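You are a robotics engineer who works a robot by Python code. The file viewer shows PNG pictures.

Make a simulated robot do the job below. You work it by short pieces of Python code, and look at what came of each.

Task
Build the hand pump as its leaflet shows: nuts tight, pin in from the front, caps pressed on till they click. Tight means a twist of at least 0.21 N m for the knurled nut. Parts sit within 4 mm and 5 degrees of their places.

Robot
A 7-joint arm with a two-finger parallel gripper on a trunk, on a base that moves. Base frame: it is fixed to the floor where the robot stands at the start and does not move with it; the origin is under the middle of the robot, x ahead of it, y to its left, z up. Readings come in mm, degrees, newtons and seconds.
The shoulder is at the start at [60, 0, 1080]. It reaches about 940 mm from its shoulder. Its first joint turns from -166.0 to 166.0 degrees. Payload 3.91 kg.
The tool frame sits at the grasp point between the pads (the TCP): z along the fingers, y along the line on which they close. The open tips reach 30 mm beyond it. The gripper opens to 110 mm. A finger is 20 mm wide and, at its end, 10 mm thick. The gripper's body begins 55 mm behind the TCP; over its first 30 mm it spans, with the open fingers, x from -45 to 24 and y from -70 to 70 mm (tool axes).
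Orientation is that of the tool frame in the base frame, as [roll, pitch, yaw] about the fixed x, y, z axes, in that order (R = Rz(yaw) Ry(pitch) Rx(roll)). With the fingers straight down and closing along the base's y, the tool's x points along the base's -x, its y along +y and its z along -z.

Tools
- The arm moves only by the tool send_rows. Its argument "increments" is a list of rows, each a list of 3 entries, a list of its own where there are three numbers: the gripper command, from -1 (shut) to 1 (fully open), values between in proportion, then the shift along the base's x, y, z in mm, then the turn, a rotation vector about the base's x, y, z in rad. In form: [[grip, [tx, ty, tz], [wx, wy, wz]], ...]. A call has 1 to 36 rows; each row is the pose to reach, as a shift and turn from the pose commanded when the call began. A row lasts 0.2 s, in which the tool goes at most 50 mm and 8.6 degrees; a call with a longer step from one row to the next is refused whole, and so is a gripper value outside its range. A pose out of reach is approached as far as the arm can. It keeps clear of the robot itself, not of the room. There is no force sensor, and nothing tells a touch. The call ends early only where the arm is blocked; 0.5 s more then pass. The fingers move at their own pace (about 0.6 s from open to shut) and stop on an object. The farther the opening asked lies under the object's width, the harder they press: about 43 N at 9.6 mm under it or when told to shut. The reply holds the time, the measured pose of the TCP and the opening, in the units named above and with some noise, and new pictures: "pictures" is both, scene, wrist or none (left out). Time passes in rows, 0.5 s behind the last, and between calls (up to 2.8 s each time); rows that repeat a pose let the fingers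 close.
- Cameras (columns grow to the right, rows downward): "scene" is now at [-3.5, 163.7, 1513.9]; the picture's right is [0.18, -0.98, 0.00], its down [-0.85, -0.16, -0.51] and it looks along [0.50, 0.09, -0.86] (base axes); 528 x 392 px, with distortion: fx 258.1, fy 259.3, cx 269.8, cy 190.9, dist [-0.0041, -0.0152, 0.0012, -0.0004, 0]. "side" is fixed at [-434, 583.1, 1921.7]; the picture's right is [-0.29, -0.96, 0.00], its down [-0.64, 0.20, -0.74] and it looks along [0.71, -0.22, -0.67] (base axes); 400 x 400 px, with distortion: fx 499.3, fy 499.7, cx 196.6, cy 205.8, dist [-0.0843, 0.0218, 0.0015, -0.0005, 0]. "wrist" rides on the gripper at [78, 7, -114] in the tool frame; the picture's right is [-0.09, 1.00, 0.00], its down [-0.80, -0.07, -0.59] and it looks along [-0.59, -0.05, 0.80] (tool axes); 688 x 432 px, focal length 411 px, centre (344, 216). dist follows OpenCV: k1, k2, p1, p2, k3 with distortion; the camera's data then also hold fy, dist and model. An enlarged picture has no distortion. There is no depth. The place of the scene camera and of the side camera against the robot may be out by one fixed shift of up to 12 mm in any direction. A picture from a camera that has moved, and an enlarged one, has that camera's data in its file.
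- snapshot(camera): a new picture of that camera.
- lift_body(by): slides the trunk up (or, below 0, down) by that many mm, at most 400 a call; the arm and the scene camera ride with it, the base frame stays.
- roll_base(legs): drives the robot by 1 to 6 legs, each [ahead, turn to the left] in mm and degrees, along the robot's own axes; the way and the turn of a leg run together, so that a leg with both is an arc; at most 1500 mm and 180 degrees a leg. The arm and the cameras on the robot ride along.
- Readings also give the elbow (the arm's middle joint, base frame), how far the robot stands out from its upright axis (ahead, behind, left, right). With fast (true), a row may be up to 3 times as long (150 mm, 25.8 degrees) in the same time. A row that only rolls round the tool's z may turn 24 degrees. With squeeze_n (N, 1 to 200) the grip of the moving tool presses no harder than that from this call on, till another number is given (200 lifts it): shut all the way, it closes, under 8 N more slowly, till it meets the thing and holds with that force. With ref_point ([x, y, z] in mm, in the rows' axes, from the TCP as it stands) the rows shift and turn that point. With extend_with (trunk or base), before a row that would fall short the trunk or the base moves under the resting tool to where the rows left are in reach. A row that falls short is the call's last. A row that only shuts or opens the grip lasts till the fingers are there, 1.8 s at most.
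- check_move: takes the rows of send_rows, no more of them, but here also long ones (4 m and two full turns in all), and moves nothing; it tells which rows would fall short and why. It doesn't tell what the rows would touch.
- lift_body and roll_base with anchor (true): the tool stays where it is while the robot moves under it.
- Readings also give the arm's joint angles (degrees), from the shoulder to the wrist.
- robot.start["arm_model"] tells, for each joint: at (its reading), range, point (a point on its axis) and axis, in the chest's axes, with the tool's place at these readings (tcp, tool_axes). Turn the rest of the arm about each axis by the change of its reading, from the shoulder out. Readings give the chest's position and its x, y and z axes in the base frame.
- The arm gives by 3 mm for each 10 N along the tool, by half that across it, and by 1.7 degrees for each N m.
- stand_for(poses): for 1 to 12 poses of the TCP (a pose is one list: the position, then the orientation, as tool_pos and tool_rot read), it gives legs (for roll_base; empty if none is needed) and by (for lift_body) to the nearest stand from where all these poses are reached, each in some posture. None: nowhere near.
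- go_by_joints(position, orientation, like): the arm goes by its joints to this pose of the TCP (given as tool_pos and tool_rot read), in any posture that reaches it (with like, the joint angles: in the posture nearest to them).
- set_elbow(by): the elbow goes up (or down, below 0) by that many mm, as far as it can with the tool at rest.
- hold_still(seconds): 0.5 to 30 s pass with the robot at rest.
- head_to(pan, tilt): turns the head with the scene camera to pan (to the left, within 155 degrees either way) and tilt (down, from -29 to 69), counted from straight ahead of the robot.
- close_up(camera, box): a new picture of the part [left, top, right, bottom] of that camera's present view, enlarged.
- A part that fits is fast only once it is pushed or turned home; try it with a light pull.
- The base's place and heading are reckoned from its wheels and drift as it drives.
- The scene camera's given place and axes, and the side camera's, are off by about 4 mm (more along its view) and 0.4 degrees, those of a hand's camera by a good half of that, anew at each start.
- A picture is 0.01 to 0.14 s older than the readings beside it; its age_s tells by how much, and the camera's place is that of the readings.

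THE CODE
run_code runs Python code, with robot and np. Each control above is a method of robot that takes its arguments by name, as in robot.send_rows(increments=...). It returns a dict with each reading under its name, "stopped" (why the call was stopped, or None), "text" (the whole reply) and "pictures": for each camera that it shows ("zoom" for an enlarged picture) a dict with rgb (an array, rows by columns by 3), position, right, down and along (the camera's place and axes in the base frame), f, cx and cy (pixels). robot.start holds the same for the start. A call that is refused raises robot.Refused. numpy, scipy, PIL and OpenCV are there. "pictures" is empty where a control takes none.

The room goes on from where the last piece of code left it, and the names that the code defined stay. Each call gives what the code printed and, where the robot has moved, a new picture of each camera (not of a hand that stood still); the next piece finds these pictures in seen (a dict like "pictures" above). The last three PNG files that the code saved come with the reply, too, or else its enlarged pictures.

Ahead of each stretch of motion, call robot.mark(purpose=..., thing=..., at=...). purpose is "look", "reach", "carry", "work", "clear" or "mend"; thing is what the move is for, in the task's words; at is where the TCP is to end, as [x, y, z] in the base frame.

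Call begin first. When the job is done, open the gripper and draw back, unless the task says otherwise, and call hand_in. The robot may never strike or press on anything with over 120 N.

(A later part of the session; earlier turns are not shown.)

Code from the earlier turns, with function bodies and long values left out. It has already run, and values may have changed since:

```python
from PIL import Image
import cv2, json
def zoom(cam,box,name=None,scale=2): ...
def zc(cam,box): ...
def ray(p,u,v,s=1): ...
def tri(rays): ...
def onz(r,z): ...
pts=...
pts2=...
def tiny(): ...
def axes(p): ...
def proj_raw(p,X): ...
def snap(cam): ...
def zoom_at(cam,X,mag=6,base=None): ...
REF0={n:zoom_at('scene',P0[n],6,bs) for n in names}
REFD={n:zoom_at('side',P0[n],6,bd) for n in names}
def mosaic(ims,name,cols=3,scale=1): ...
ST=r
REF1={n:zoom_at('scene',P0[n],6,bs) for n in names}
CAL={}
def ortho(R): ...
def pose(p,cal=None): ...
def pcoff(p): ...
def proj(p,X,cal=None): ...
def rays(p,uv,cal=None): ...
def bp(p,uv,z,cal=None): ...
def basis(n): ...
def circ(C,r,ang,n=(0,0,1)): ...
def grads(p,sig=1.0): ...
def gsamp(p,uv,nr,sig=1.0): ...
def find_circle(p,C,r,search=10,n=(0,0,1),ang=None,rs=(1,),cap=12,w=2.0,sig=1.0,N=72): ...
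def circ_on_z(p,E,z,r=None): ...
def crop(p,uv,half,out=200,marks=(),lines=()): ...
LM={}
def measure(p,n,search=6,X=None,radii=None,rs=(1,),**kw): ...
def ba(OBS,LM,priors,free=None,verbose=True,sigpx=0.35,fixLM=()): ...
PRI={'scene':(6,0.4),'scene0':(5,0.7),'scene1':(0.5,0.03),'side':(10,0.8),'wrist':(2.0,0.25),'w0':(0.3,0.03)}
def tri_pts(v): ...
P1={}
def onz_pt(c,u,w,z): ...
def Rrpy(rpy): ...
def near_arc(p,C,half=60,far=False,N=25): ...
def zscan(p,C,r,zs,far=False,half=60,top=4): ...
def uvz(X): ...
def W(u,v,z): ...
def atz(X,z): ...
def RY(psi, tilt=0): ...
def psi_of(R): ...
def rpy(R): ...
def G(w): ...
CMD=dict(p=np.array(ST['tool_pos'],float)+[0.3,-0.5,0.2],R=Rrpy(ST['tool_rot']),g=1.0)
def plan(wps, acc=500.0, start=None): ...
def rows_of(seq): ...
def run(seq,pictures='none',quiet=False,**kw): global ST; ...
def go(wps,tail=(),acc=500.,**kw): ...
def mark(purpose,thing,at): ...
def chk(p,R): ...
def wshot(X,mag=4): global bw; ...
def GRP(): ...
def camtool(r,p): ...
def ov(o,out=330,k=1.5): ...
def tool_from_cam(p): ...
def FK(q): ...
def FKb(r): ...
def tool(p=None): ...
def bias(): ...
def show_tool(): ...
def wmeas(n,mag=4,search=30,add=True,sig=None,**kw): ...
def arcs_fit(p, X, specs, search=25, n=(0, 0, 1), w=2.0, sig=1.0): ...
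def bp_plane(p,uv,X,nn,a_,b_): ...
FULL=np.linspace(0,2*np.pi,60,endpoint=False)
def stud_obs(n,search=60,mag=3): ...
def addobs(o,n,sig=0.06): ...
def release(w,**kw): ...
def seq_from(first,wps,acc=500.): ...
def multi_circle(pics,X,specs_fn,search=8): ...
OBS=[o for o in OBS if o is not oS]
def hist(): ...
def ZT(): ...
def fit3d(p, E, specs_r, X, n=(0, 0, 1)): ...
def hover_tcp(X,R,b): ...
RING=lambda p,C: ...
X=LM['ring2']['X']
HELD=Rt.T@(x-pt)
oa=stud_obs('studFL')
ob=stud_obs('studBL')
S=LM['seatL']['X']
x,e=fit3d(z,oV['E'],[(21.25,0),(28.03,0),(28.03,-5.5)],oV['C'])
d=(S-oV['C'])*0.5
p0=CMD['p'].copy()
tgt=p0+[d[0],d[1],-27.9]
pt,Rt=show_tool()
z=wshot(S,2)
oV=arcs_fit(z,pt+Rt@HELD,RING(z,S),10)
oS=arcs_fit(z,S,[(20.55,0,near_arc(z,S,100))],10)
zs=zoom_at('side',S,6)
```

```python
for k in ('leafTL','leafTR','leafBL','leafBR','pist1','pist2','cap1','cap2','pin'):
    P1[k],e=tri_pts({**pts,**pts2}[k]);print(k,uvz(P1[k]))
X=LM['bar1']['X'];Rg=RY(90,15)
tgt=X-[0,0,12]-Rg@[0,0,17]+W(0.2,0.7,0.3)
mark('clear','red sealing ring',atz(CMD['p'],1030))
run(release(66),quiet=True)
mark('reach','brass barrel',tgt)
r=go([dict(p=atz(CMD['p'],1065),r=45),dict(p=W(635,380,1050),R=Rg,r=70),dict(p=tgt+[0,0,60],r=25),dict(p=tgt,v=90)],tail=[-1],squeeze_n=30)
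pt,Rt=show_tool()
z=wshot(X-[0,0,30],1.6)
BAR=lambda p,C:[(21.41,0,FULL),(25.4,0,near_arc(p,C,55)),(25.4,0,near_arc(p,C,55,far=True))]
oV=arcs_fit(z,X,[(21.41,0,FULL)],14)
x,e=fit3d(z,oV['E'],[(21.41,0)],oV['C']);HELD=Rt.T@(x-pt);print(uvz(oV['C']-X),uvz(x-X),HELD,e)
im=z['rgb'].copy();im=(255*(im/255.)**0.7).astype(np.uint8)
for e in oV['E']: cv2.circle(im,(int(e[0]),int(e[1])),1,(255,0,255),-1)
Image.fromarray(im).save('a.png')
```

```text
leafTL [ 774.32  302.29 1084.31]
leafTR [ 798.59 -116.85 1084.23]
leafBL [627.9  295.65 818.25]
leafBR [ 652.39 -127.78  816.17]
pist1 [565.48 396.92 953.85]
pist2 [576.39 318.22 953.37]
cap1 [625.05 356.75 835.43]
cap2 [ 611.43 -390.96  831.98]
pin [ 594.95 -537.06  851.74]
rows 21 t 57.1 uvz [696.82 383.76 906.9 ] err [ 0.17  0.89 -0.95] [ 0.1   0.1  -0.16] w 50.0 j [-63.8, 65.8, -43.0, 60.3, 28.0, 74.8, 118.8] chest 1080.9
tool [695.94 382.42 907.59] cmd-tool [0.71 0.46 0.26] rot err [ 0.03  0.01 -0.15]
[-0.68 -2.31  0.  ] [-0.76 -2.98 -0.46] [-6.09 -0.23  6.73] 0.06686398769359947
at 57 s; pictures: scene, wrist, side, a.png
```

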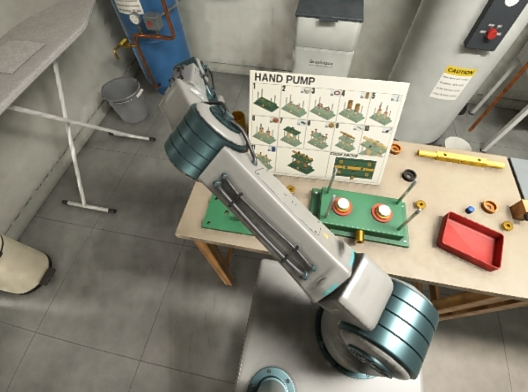

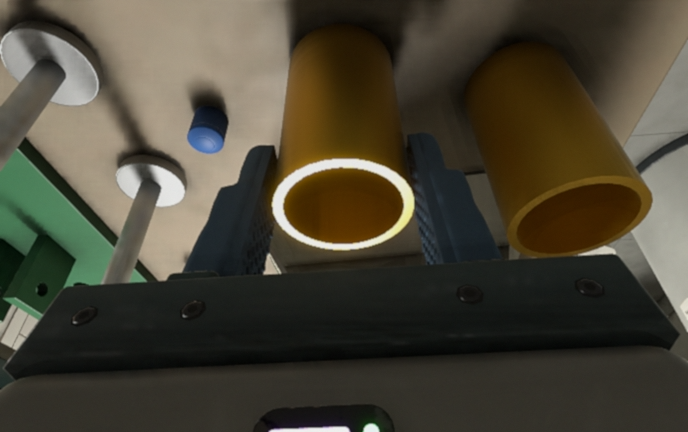

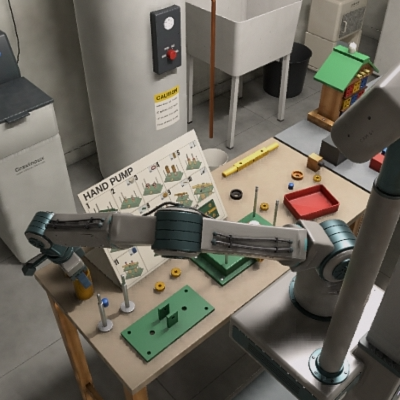

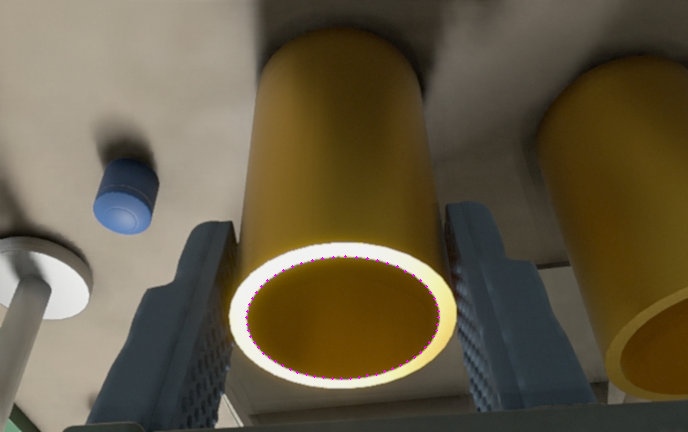

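```python
z2=wshot(LM['bar2']['X'],2.5);o=arcs_fit(z2,LM['bar2']['X'],[(21.41,0,FULL)],24);addobs(o,'bar2')
ims=[ov(o,250)]
# piston discs in the stored fixed views
for n,k in (('pb1','pist1'),('pb2','pist2')):
    X=atz(P1[k],ZT()+8);rs=[]
    for D in (REF0,REF1,REFD):
        p=D[n];o=find_circle(p,X,20.3,search=8,rs=np.linspace(.95,1.05,5));c=circ_on_z(p,o['E'],X[2]);o['p']=p;o['uv']=proj(p,np.r_[c[:2],X[2]])[0]
        cc,d=rays(p,o['uv']);rs.append((cc,d[0]));ims.append(ov(o,250));print(n,c[2])
    x,e=tri(rs);print(n,uvz(x),e);P1[n]=x
    print([zscan(D[n],x,20.6,np.arange(812,832,0.1),False,45,3) for D in (REF0,REF1,REFD)])
mosaic(ims,'a.png',4)
```

```text
bar2 d [ 0.09 -2.73] rms 0.10 score 0.64 frac 0.98
pb1 19.70984120958829
pb1 19.738747121255727
pb1 19.185664946700687
pb1 [565.69 397.23 825.99] [np.float64(0.1191559179406673), np.float64(0.08444550965186609), np.float64(0.20340269036598035)]
[[(827.2, 45.4), (827.5, 44.8), (828.0, 33.1)], [(827.4, 49.3), (827.8, 45.5), (829.8, 28.5)], [(819.0, 20.3), (821.3, 32.6), (827.9, 42.7)]]
pb2 19.774017946275197
pb2 19.76474310355591
pb2 19.124989672321693
pb2 [575.97 318.4  825.7 ] [np.float64(0.07016127406349536), np.float64(0.0903975758432078), np.float64(0.15572487916822508)]
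[[(819.2, 22.5), (827.1, 47.8), (829.2, 28.6)], [(827.3, 51.4), (829.3, 23.6), (829.9, 27.3)], [(818.9, 24.6), (821.4, 29.9), (827.9, 52.5)]]
at 57 s; pictures: a.png
```

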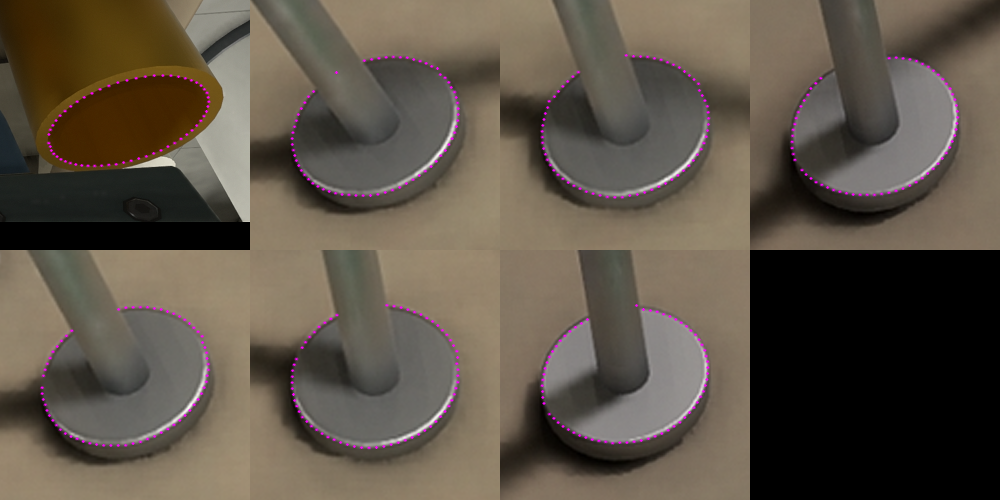

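```python
s=ba(OBS,LM,PRI,verbose=False)
def sshot(X,mag=6):
    z=zoom_at('scene',X,mag);z['grp']='scene1';return z
for n in ('R','L'):
    S=LM['seat'+n]['X'];p=sshot(S)
    a=arcs_fit(p,S,[(20.55,0,near_arc(p,S,100))],4);b_=arcs_fit(p,S-[0,0,6.5],[(28.03,0,near_arc(p,S,130))],6);c=arcs_fit(p,S+[0,0,9.4],[(15.95,0,FULL)],6)
    print(n,uvz(a['C']-S),'ring',uvz(b_['C']-a['C']),'valve',uvz(c['C']-a['C']))
    LM['ring'+n]=dict(X=S+b_['C']-a['C'],type='ringP');LM['valve'+n]=dict(X=S+c['C']-a['C'],type='valveP')
pt,Rt=show_tool()
HB=LM['bar1']['X'][2]-ZT();print('barrel height',HB)
S=LM['seatR']['X']
tgt=hover_tcp(atz(S,S[2]+15+HB),Rg,W(0.6,1.2,0.6))
print(uvz(tgt))
mark('carry','brass barrel',tgt-[0,0,21.5])
p0=CMD['p'].copy()
r=go([dict(p=p0+[0,0,110],r=50),dict(p=W(640,350,1095),r=60),dict(p=atz(tgt,1105),r=40),dict(p=tgt+[0,0,14],r=5),dict(p=tgt,v=35)])
pt,Rt=show_tool()
z=wshot(S+[0,0,10],4)
zs=zoom_at('side',S+[0,0,10],6)
mosaic([z,zs],'a.png',2)
```

```text
R [ 0. -0.  0.] ring [ 0.65  0.74 -6.5 ] valve [ 0.13 -0.41  9.4 ]
L [0. 0. 0.] ring [-0.03  0.26 -6.5 ] valve [0.4  0.37 9.4 ]
tool [696.08 382.89 907.98] cmd-tool [ 0.57 -0.02 -0.14] rot err [ 0.03  0.01 -0.15]
barrel height 85.10762380000892
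[ 528.2  -105.79  981.92]
rows 21 t 61.7 uvz [ 526.75 -106.36  981.8 ] err [-1.45 -0.58 -0.12] [ 0.1   0.19 -0.19] w 50.0 j [-110.9, -20.0, -107.1, 139.9, -49.6, 47.4, 132.0] chest 1081.3
tool [ 527.39 -106.06  982.75] cmd-tool [ 0.81  0.27 -0.83] rot err [-0.09  0.12 -0.21]
at 62 s; pictures: scene, wrist, side, a.png
```

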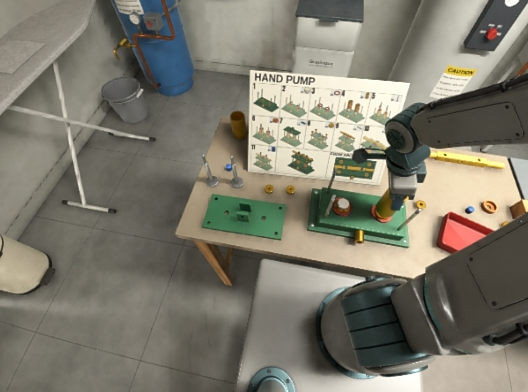

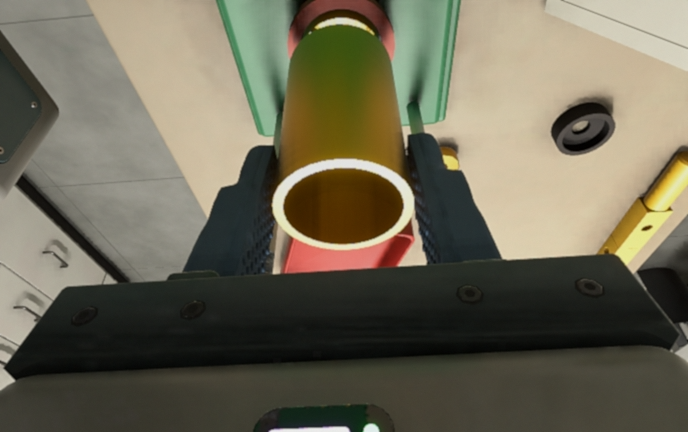

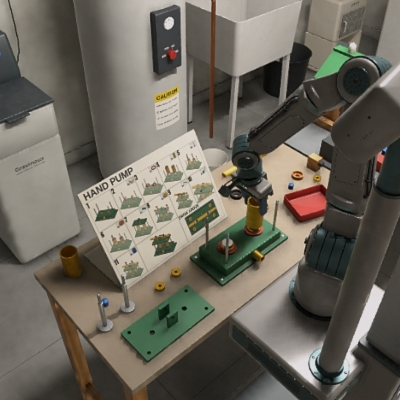

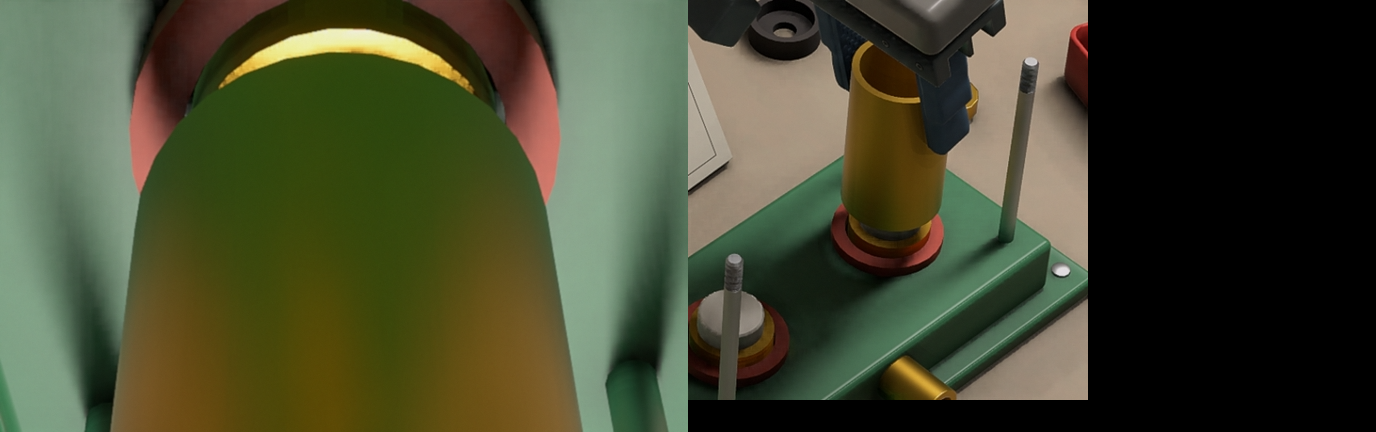

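```python
def rel_multi(items):
    # items: (pic, fitted held centre, fitted reference centre, true reference) -> held centre, each view shifted by its own reference error
    rs=[]
    for p,Ch,Cr,Xr in items:
        o,_=pose(p);sh=Xr-Cr;d=Ch-o;rs.append((o+sh,d/np.linalg.norm(d)))
    return tri(rs)
def barrel_check(S,h,views):
    items=[];ims=[]
    for p in views:
        a=arcs_fit(p,S,[(20.55,0,near_arc(p,S,45))],10 if p['cam']=='wrist' else 2,w=1.5)
        b_=arcs_fit(p,atz(a['C'],S[2]+h),[(25.35,0,near_arc(p,S,70,N=41))],10 if p['cam']=='wrist' else 4,w=1.5)
        print(p['cam'],'seat',uvz(a['C']-S)[:2],'barrel-seat',uvz(b_['C']-a['C']),'rms %.2f %.2f frac %.2f %.2f'%(a['rms'],b_['rms'],a['frac'],b_['frac']))
        items.append((p,b_['C'],a['C'],S))
        ims.append(crop(p,b_['uv'],38*p['f']/np.linalg.norm(S-p['position']),400,[(a['E'],(255,0,255)),(b_['E'],(0,255,255))]))
    mosaic(ims,'a.png',3)
    x,e=rel_multi(items);print('barrel bottom - seat',uvz(x-S),np.round(e,2));return x
zsc=sshot(S+[0,0,10])
xb=barrel_check(S,15,[z,zs,zsc])
zt=wshot(pt+Rt@HELD,3);oV=arcs_fit(zt,pt+Rt@HELD,[(21.41,0,FULL)],10);x,e=fit3d(zt,oV['E'],[(21.41,0)],oV['C']);print('top in hand',Rt.T@(x-pt),HELD,'top-seat',uvz(x-S))
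print(ST['elbow'],uvz(ST['elbow']))
```

```text
wrist seat [0.22 0.44] barrel-seat [-0.57 -0.18 15.  ] rms 0.04 0.03 frac 1.00 0.98
side seat [ 0. -0.] barrel-seat [ 1.62 -1.25 15.  ] rms 0.08 0.11 frac 1.00 1.00
scene seat [-0.  0.] barrel-seat [ 1.42  0.32 15.  ] rms 0.09 0.12 frac 1.00 0.88
barrel bottom - seat [-0.47  1.57 18.16] [0.23 0.23 0.02]
top in hand [-5.71 -0.16  5.85] [-6.09 -0.23  6.73] top-seat [ -0.18   1.52 102.3 ]
[341.9, -14.3, 1436.1] [ 306.43 -152.31 1436.1 ]
at 62 s; pictures: a.png
```

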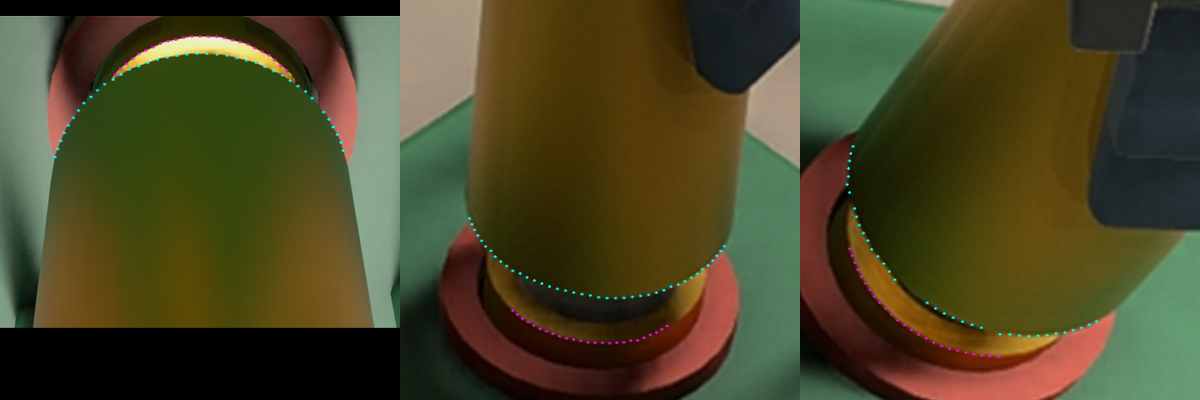

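```python
for p,C in ((zt,x),(REFD['bar1'],LM['bar1']['X']),(REFD['bar2'],LM['bar2']['X']),(z2,LM['bar2']['X'])):
    ci=circ_on_z(p,find_circle(p,C,21.41,search=3)['E'],C[2])
    ang=np.r_[near_arc(p,C,50),near_arc(p,C,50,far=True)]
    co=circ_on_z(p,find_circle(p,np.r_[ci[:2],C[2]],25.3,search=0,ang=ang,w=3)['E'],C[2]);print(ci[2],co[2],co[:2]-ci[:2])
for D in (REF0,REF1,REFD): print(zscan(D['bar1'],LM['bar1']['X'],25.35,np.arange(812,824,0.1),False,45,2),ZT())
tiny()
```

```text
21.43808492736253 25.201509406202174 [-0.01 -0.02]
21.34320447695854 24.97009336614973 [ 0.01 -0.  ]
21.36005335280581 24.8523134308983 [-0.16 -0.03]
21.334645906510403 24.85085840450104 [-0.09  0.02]
[(819.8, 40.8), (821.8, 6.6)] 819.2707272992884
[(819.9, 39.8), (822.7, 5.7)] 819.2707272992884
[(820.2, 42.2), (822.8, 5.4)] 819.2707272992884
at 62 s; pictures: t.png
```

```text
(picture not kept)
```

```python
def barrel_check(S,h,views,RO=25.03):
    items=[];ims=[]
    for p in views:
        a=arcs_fit(p,S,[(20.5,0,near_arc(p,S,45))],10 if p['cam']=='wrist' else 2,w=1.5)
        b_=arcs_fit(p,atz(a['C'],S[2]+h),[(RO,0,near_arc(p,S,70,N=41))],10 if p['cam']=='wrist' else 4,w=1.5)
        print(p['cam'],'seat',uvz(a['C']-S)[:2],'barrel-seat',uvz(b_['C']-a['C']),'rms %.2f %.2f frac %.2f %.2f'%(a['rms'],b_['rms'],a['frac'],b_['frac']))
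        items.append((p,b_['C'],a['C'],S))
        ims.append(crop(p,b_['uv'],38*p['f']/np.linalg.norm(S-p['position']),400,[(a['E'],(255,0,255)),(b_['E'],(0,255,255))]))
    mosaic(ims,'a.png',3)
    x,e=rel_multi(items);print('barrel bottom - seat',uvz(x-S),np.round(e,2));return x
xb=barrel_check(S,17,[z,zs,zsc])
hist();print(CAL['wrist'][:3],np.degrees(CAL['wrist'][3:]))
for n in ['seatL','seatR','studFL','studBL','studFR','studBR','bar1','bar2','ring1']: print(n,uvz(LM[n]['X']))
tiny()
```

```text
wrist seat [0.22 0.5 ] barrel-seat [-0.49  1.08 17.  ] rms 0.03 0.03 frac 1.00 1.00
side seat [-0. -0.] barrel-seat [ 0.11  0.7  17.  ] rms 0.05 0.14 frac 1.00 1.00
scene seat [-0.  0.] barrel-seat [ 0.01  1.29 17.  ] rms 0.12 0.07 frac 1.00 0.93
barrel bottom - seat [-0.49  1.57 17.9 ] [0.08 0.13 0.06]
w1 psi 270 at [ 526. -234.  900.] cmd-true [ 0.16  1.7  -0.39] cmd-read [ 0.67  0.61 -0.1 ] cmd-FK [ 0.8  -0.94  0.36] grp [ 0.65  0.68 -0.02]
w2 psi 270 at [ 524. -232.  859.] cmd-true [ 0.12  2.03 -0.8 ] cmd-read [0.18 0.24 0.96] cmd-FK [-0.24 -0.83  0.52] grp [ 0.53  0.34 -0.69]
w3 psi 270 at [ 527. -112.  923.] cmd-true [ 1.43  1.55 -0.16] cmd-read [0.94 1.04 0.2 ] cmd-FK [ 2.02 -0.59  0.57] grp [-0.21  1.38 -0.32]
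w4 psi 270 at [ 529. -113.  907.] cmd-true [ 0.83  1.95 -0.78] cmd-read [-0.15  0.79 -0.4 ] cmd-FK [ 1.06 -0.19 -0.22] grp [-0.36  0.19 -0.62]
w6 psi 180 at [ 640. -290.  860.] cmd-true [-0.42  1.24 -0.39] cmd-read [-0.44  0.45  1.4 ] cmd-FK [ 0.28 -0.22  0.24] grp [0.13 0.23 0.06]
w7 psi 90 at [528.  -3. 921.] cmd-true [0.89 0.83 0.27] cmd-read [1.46 0.44 0.46] cmd-FK [ 0.95 -0.84  0.73] grp [0.23 0.68 0.28]
w8 psi 90 at [529.  -5. 908.] cmd-true [ 0.51  0.81 -0.5 ] cmd-read [-0.16  0.32 -0.44] cmd-FK [ 0.28 -0.95  0.23] grp [ 0.23 -0.23  1.36]
w11 psi 270 at [ 528. -112.  924.] cmd-true [0.52 2.06 0.14] cmd-read [0.16 1.91 0.24] cmd-FK [2.   0.59 0.48] grp [-0.02 -1.26  0.07]
w15 psi 90 at [528.  -5. 923.] cmd-true [ 0.36  1.55 -0.28] cmd-read [-0.35  1.08  1.21] cmd-FK [0.18 1.11 0.83] grp [-0.4  -0.87 -0.8 ]
w18 psi 90 at [697. 383. 908.] cmd-true [ 0.57 -0.02 -0.14] cmd-read [-0.17 -0.89  0.95] cmd-FK [0.72 0.34 0.01] grp [ 0.05 -0.51 -0.02]
[ 0.29 -1.44 -2.19] [-0.04 -0.07  0.26]
seatL [527.42  -4.46 876.29]
seatR [ 527.37 -114.61  876.29]
studFL [487.36  38.61 982.89]
studBL [567.52  38.53 982.89]
studFR [ 487.34 -157.63  982.89]
studBR [ 567.4  -157.67  982.89]
bar1 [696.11 376.74 904.38]
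bar2 [782.44 360.39 904.38]
ring1 [ 708.61 -321.88  824.87]
at 62 s; pictures: a.png, t.png
```

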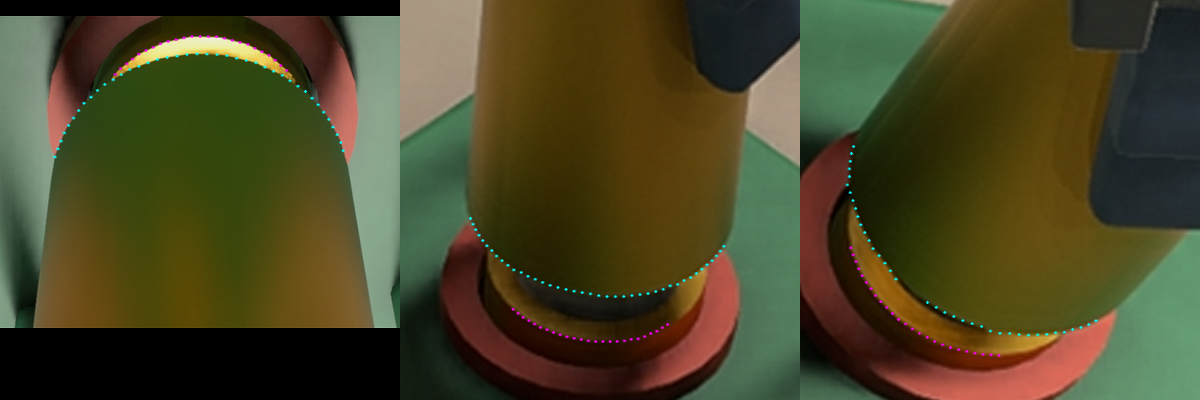

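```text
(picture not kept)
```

```python
d=S-xb;p0=CMD['p'].copy()
tgt=p0+[d[0],d[1],d[2]-6.5-0.2]
mark('carry','brass barrel',tgt)
r=go([dict(p=atz(tgt,p0[2]-9),v=40,r=2),dict(p=tgt,v=22)])
pt,Rt=show_tool()
z=wshot(S,4);zs=zoom_at('side',S+[0,0,30],6);zsc=sshot(S+[0,0,30])
zt=wshot(pt+Rt@HELD,3);oV=arcs_fit(zt,pt+Rt@HELD,[(21.38,0,FULL)],10);x,e=fit3d(zt,oV['E'],[(21.41,0)],oV['C']);print('top in hand',Rt.T@(x-pt),'top-seat',uvz(x-S))
mosaic([z,zs,zsc],'a.png',3)
```

```text
rows 6 t 63.1 uvz [ 528.17 -107.11  958.9 ] err [-0.52  0.26  1.57] [ 0.    0.19 -0.19] w 50.0 j [-117.0, -23.8, -113.3, 140.8, -56.2, 46.2, 138.3] chest 1081.4
tool [ 528.25 -107.95  959.14] cmd-tool [ 0.44  0.59 -1.82] rot err [-0.09  0.1  -0.2 ]
top in hand [-5.73 -0.15  5.89] top-seat [ 0.69 -0.4  78.66]
at 63 s; pictures: scene, wrist, side
```

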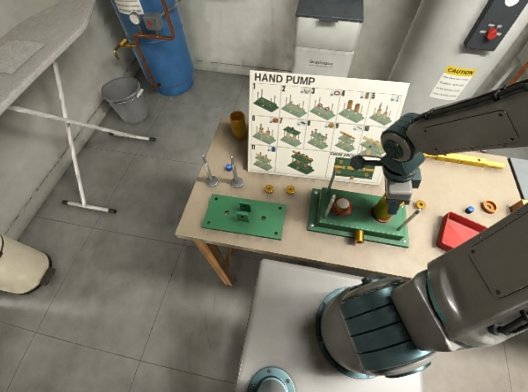

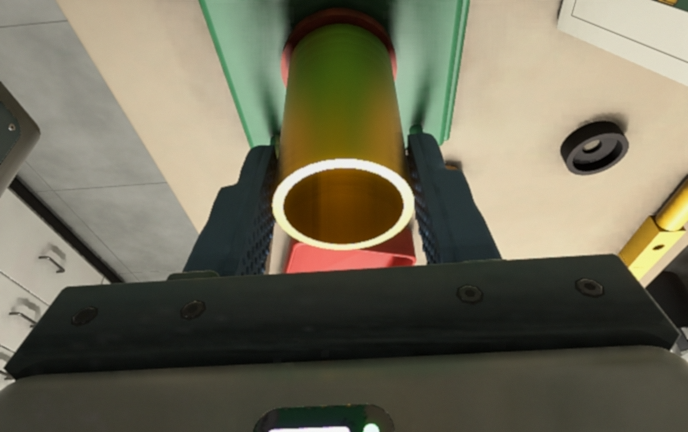

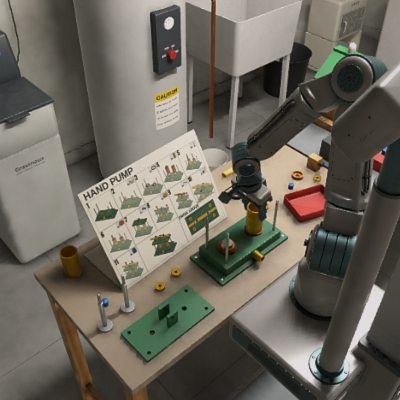

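```python
mosaic([z,zs,zsc],'a.png',3,0.75)
X=LM['bar2']['X'];tgt=X-[0,0,12]-Rg@[0,0,17]+W(0.5,0.3,-0.2)
wps=[dict(p=atz(CMD['p'],1075),r=45,g=G(66)),dict(p=W(640,330,1065),r=80),dict(p=tgt+W(-10,30,130),r=50),dict(p=tgt+[0,0,45],r=25),dict(p=tgt,v=90)]
seq=plan(wps);print(len(seq))
print(robot.check_move(increments=rows_of(seq))['text'])
```

```text
22
would fall short: row 17 (row 17: the arm is stretched; short by 6.0 mm and 0.0 degrees; another posture of the arm reaches the last pose; with extend_with the robot looks for a place from which the rows are in reach)
at 63 s; pictures: scene, wrist, side, a.png
```

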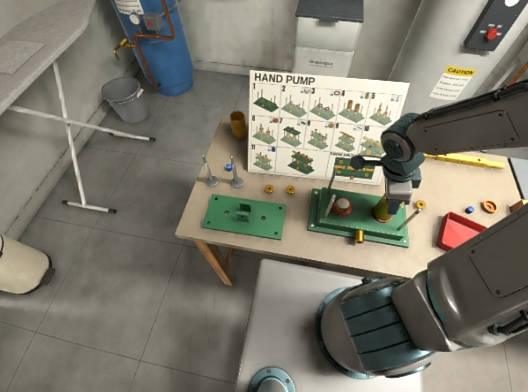

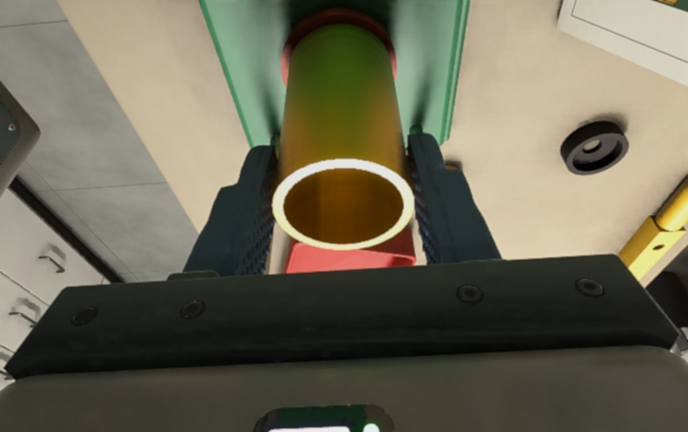

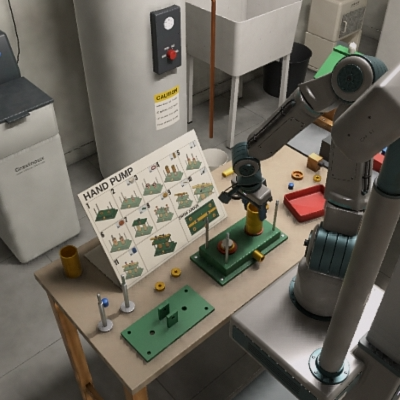

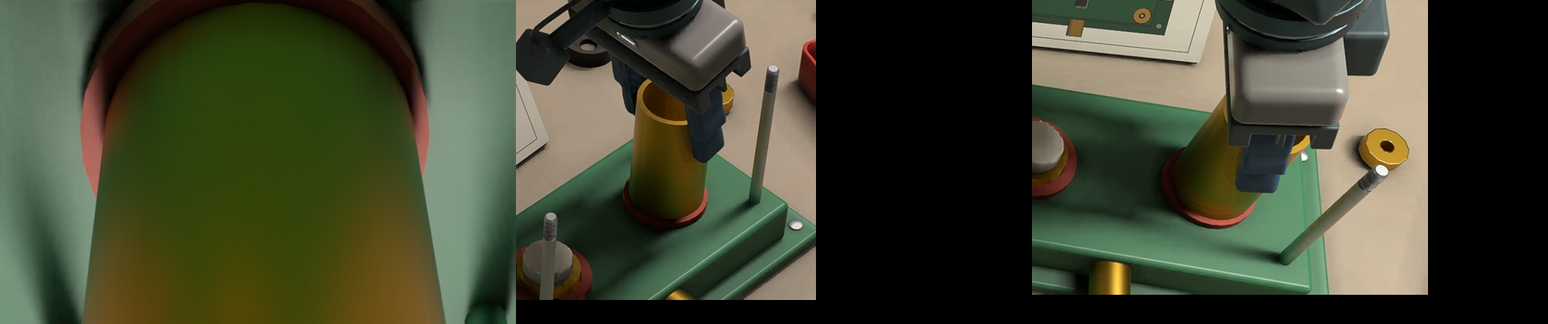

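```python
Rg=RY(112,20)
tgt=X-[0,0,12]-Rg@[0,0,17]+W(0.5,0.3,-0.2)
wps=[dict(p=atz(CMD['p'],1070),r=45,g=G(68)),dict(p=W(620,340,1060),R=Rg,r=80),dict(p=tgt+W(-45,40,85),r=30)]
wps2=[dict(p=tgt+W(-6,14,42),r=25),dict(p=tgt,v=90)]
seq=plan(wps+wps2);print(len(seq))
t=robot.check_move(increments=rows_of(seq))['text'];print(t)
if t.startswith('every'):
    mark('clear','brass barrel',atz(CMD['p'],1050))
    run(release(64),quiet=True)
    mark('reach','brass barrel',tgt)
    r=go(wps);print(uvz(r['elbow']))
    zoom('side',[0,150,200,350],'a.png')
```

```text
21
every row is in reach
rows 18 t 67.8 uvz [734.93 405.64 993.1 ] err [-0.83 -0.44 -0.05] [-0.22  0.01 -0.17] w 68.9 j [-58.7, 66.0, -40.4, 41.1, 17.0, 85.8, 103.6] chest 1080.4
[ 428.21  258.5  1210.  ]
at 68 s; pictures: scene, wrist, side, a.png
```

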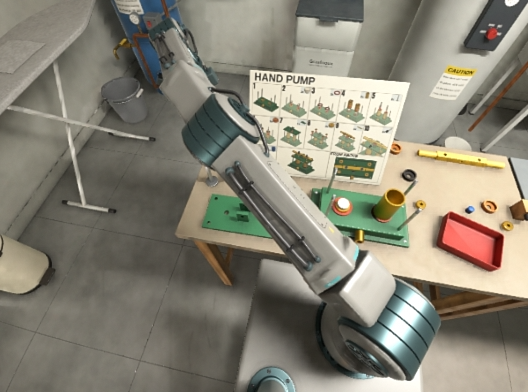

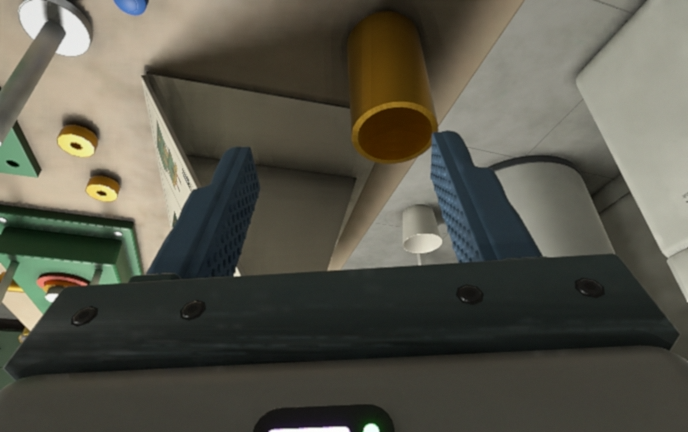

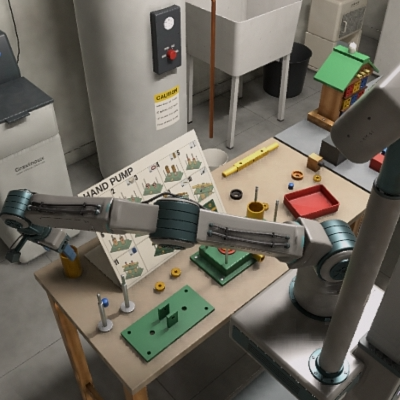

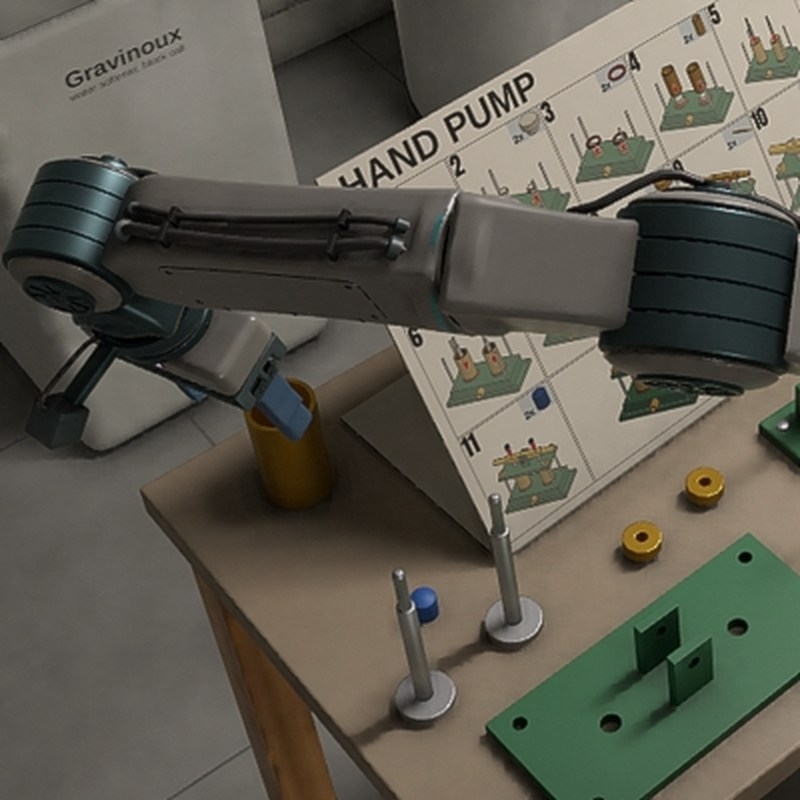

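```python
z2=wshot(X,4);o=arcs_fit(z2,X,[(21.38,0,FULL)],24);addobs(o,'bar2')
show_tool()
mark('reach','brass barrel',tgt)
r=go(wps2,tail=[-1],squeeze_n=30)
pt,Rt=show_tool()
z=wshot(X,3)
oV=arcs_fit(z,X,[(21.38,0,FULL)],24)
x,e=fit3d(z,oV['E'],[(21.41,0)],oV['C']);HELD=Rt.T@(x-pt);print(uvz(oV['C']-X),uvz(x-X),HELD,e)
mosaic([ov(oV)],'a.png')
```

```text
bar2 d [0.13 0.31] rms 0.07 score 0.65 frac 0.98
tool [734.82 405.93 993.49] cmd-tool [ 0.94  0.15 -0.34] rot err [-0.05 -0.03 -0.07]
rows 7 t 70.9 uvz [780.64 365.98 907.9 ] err [-0.12 -0.1  -0.25] [-0.19 -0.07 -0.13] w 49.0 j [-53.7, 72.0, -38.7, 42.8, 17.6, 76.8, 100.9] chest 1080.4
tool [778.68 366.49 907.95] cmd-tool [ 2.08 -0.41  0.2 ] rot err [-0.1  -0.14  0.04]
[-1.59  0.57  0.  ] [-1.1  -0.68 -1.14] [-5.21 -0.09  6.93] 0.032202964637681575
at 71 s; pictures: scene, wrist, side, a.png
```

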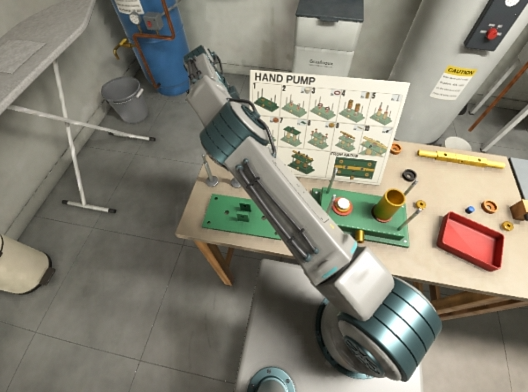

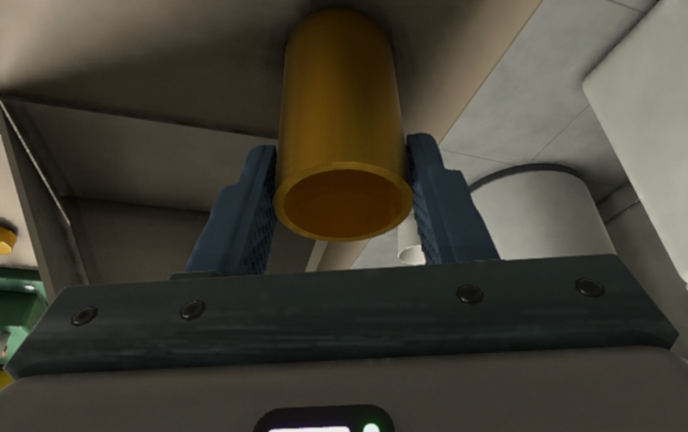

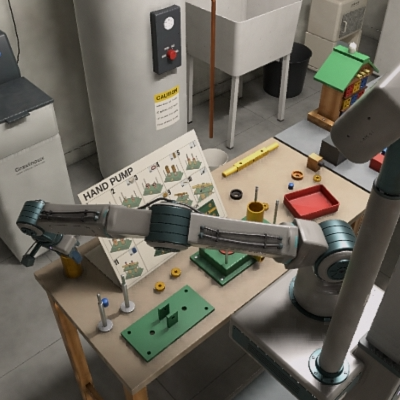

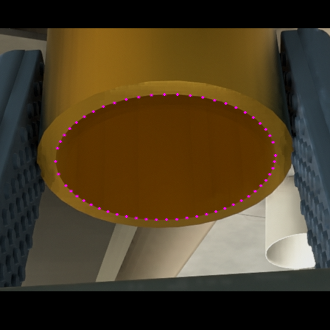

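```python
S=LM['seatL']['X'];Rp=RY(90,20)
tgt=hover_tcp(atz(S,S[2]+14+85.1),Rp,W(0.6,0.8,-0.6))
mark('carry','brass barrel',tgt-[0,0,21])
p0=CMD['p'].copy()
wps=[dict(p=p0+W(-3,3,35),r=20),dict(p=W(690,385,1060),r=60),dict(p=W(615,320,1100),r=60),dict(p=atz(tgt,1108),R=Rp,r=35),dict(p=tgt+[0,0,14],r=5),dict(p=tgt,v=35)]
t=robot.check_move(increments=rows_of(plan(wps)))['text'];print(t)
if t.startswith('every'):
    r=go(wps)
    pt,Rt=show_tool()
    z=wshot(S+[0,0,10],4);zs=zoom_at('side',S+[0,0,10],6);zsc=sshot(S+[0,0,10])
    xb=barrel_check(S,15,[z,zs,zsc])
    zt=wshot(pt+Rt@HELD,3);oV=arcs_fit(zt,pt+Rt@HELD,[(21.41,0,FULL)],10);x,e=fit3d(zt,oV['E'],[(21.41,0)],oV['C']);print('top in hand',Rt.T@(x-pt),HELD,'top-seat',uvz(x-S))
```

```text
every row is in reach
rows 20 t 76.1 uvz [528.17   3.37 980.1 ] err [ 0.05 -0.24  0.58] [-0.1   0.09 -0.07] w 49.0 j [-75.0, 19.9, -62.4, 137.1, -2.9, 38.3, 105.7] chest 1080.0
tool [527.23   4.07 980.71] cmd-tool [ 0.89 -0.46 -1.19] rot err [ 0.14  0.04 -0.08]
wrist seat [-1.06  1.01] barrel-seat [ 0.64  0.88 15.  ] rms 0.03 0.04 frac 1.00 0.95
side seat [-0.03  0.14] barrel-seat [ 0.41  0.88 15.  ] rms 0.03 0.10 frac 0.72 0.80
scene seat [0.06 0.19] barrel-seat [ 0.56  0.67 15.  ] rms 0.05 0.03 frac 0.72 0.59
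barrel bottom - seat [ 0.65  0.65 14.7 ] [0.03 0.04 0.07]
top in hand [-5.87 -0.16  7.7 ] [-5.21 -0.09  6.93] top-seat [-0.37  0.39 99.17]
at 76 s; pictures: scene, wrist, side, a.png
```

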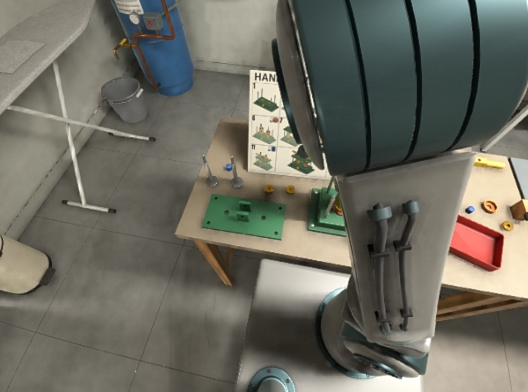

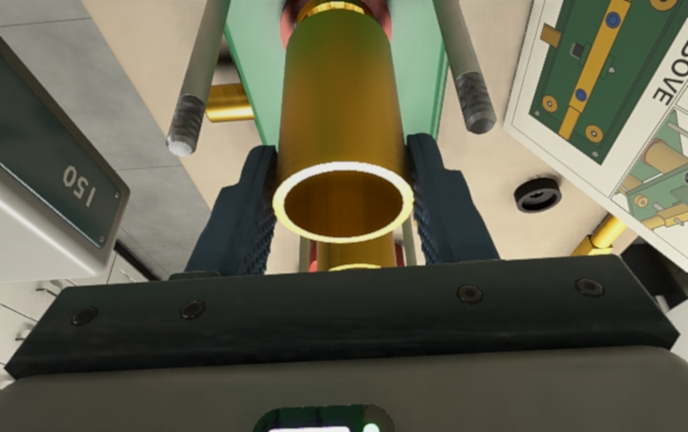

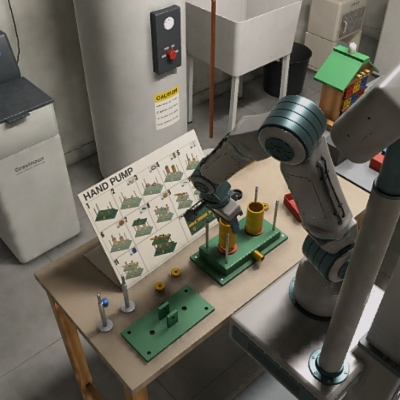

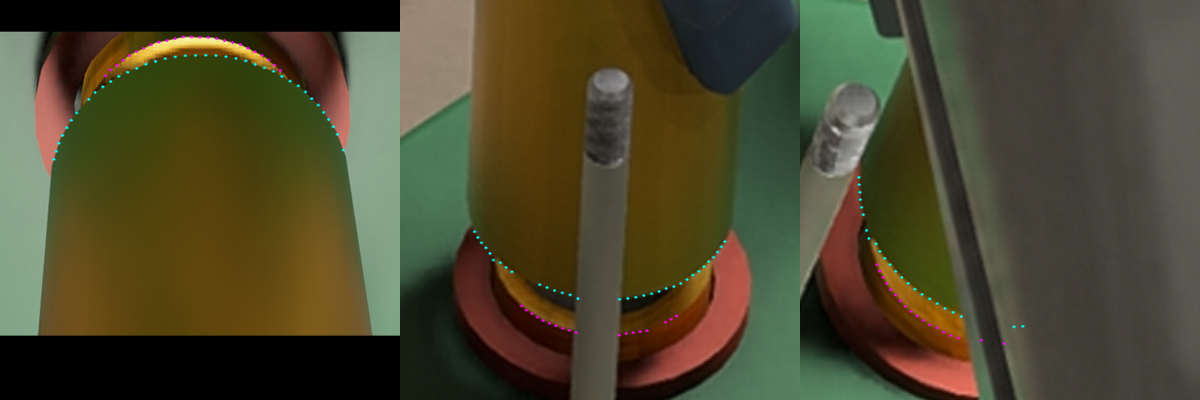

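```python
d=S-xb;p0=CMD['p'].copy()
tgt=p0+[d[0],d[1],d[2]-6.5-0.2]
mark('carry','brass barrel',tgt)
r=go([dict(p=atz(tgt,p0[2]-8),v=40,r=2),dict(p=tgt,v=22)])
pt,Rt=show_tool()
zs=zoom_at('side',S+[0,0,30],6)
oa=stud_obs('studFL');addobs(oa,'studFL');ob=stud_obs('studBL');addobs(ob,'studBL')
s=ba(OBS,LM,PRI,verbose=False);pt,Rt=show_tool();S=LM['seatL']['X']
zt=wshot(pt+Rt@HELD,3);oV=arcs_fit(zt,pt+Rt@HELD,[(21.38,0,FULL)],10);x,e=fit3d(zt,oV['E'],[(21.41,0)],oV['C']);print('top in hand',Rt.T@(x-pt),'top-seat',uvz(x-S))
# piston shapes from the stored views
ims=[]
for n in ('pist1','pist2'):
    P1[n],e=tri_pts(pts[n])
    for D in (REF0,REF1,REFD):
        p=D[n];X=P1[n]-[0,0,18];ims.append(crop(p,proj(p,X)[0],24*p['f']/np.linalg.norm(X-p['position']),260))
    print(n,uvz(P1[n]),[zscan(D[n],P1[n],6.0,np.arange(910,935,0.1),False,50,3) for D in (REF0,REF1,REFD)])
mosaic(ims,'b.png',6);mosaic([zs],'a.png')
```

```text
rows 5 t 77.4 uvz [526.54   2.68 959.6 ] err [-0.92 -0.29  1.48] [-0.1   0.09 -0.07] w 49.0 j [-71.1, 23.0, -58.6, 138.3, 0.2, 34.3, 103.7] chest 1080.1
tool [526.57   2.75 959.67] cmd-tool [ 0.89  0.22 -1.55] rot err [0.01 0.09 0.1 ]
studFL d [0.1  0.86] rms 0.08 score 0.44 frac 0.66
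studBL d [-0.38  1.06] rms 0.10 score 0.56 frac 0.80
tool [526.75   2.31 959.51] cmd-tool [ 0.71  0.65 -1.4 ] rot err [0.01 0.09 0.1 ]
top in hand [-5.72 -0.17  7.47] top-seat [-0.84 -1.21 78.68]
pist1 [565.54 395.97 954.43] [[(922.4, 29.5), (923.6, 34.5), (925.6, 3.9)], [(922.9, 33.7), (924.5, 30.6), (924.8, 34.5)], [(922.6, 25.1), (924.7, 23.9), (924.9, 23.2)]]
pist2 [576.4  317.42 953.95] [[(922.2, 25.2), (923.3, 35.1), (923.5, 35.2)], [(921.5, 31.8), (923.5, 30.2), (923.7, 36.0)], [(921.7, 20.4), (923.8, 32.8), (924.1, 30.8)]]
at 77 s; pictures: scene, wrist, side, b.png, a.png
```

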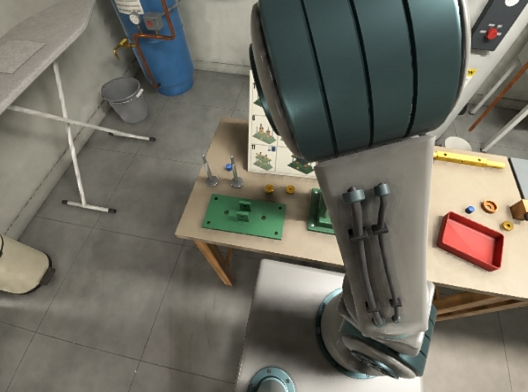

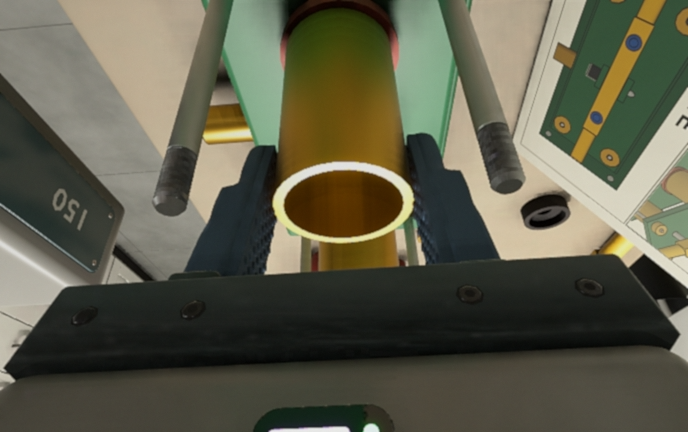

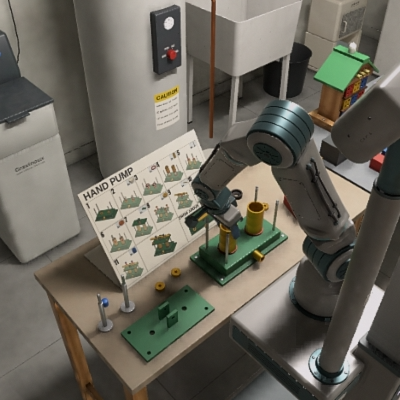

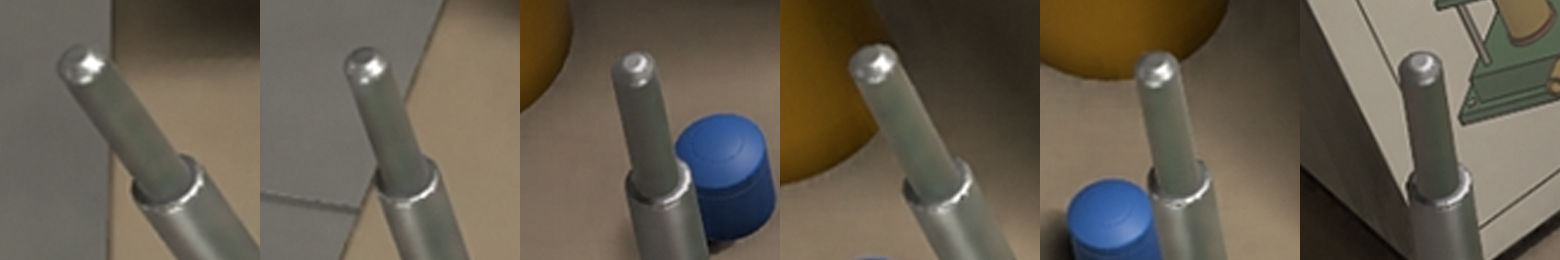

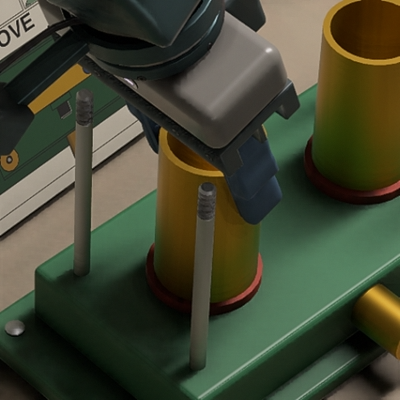

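```python
def refit_fixed(n,r_,z,pics,search=6):
    rs=[]
    for p in pics:
        X=atz(P1[n],z);o=find_circle(p,X,r_,search=search);c=circ_on_z(p,o['E'],z);cc,d=rays(p,proj(p,np.r_[c[:2],z]));rs.append((cc,d[0]))
    return tri(rs)
for n in ('pb1','pb2'):
    P1[n],e=refit_fixed(n,19.7,ZT()+8.3,[REF0[n],REF1[n],REFD[n]]);print(n,uvz(P1[n]),np.round(e,2))
B0=W(0.6,0.6,-0.4)
X=P1['pb2'];Rg=RY(90);tgt=atz(X,ZT()+110)+B0
mark('clear','brass barrel',atz(CMD['p'],1050))
run(release(64),quiet=True)
mark('reach','piston',tgt)
r=go([dict(p=atz(CMD['p'],1055),r=45),dict(p=atz(tgt,1040),R=Rg,g=G(36),r=45),dict(p=tgt+[0,0,25],r=5),dict(p=tgt,v=90)],tail=[-1],squeeze_n=25)
pt,Rt=show_tool()
z=wshot(X+[0,0,5],4);z2=wshot(X+[0,0,110],2.5)
mosaic([z,z2],'a.png',2)
```

```text
pb1 [565.77 396.26 826.82] [0.12 0.09 0.21]
pb2 [575.97 317.59 826.56] [0.07 0.1  0.16]
rows 15 t 83.2 uvz [576.07 318.26 927.6 ] err [-0.5   0.08 -0.75] [-0.2  -0.1   0.07] w 11.1 j [-73.9, 40.4, -39.2, 105.5, 34.2, 46.6, 107.0] chest 1081.1
tool [577.16 316.89 928.04] cmd-tool [-0.58  1.29  0.31] rot err [ 0.02 -0.1   0.03]
at 83 s; pictures: scene, wrist, side, a.png
```

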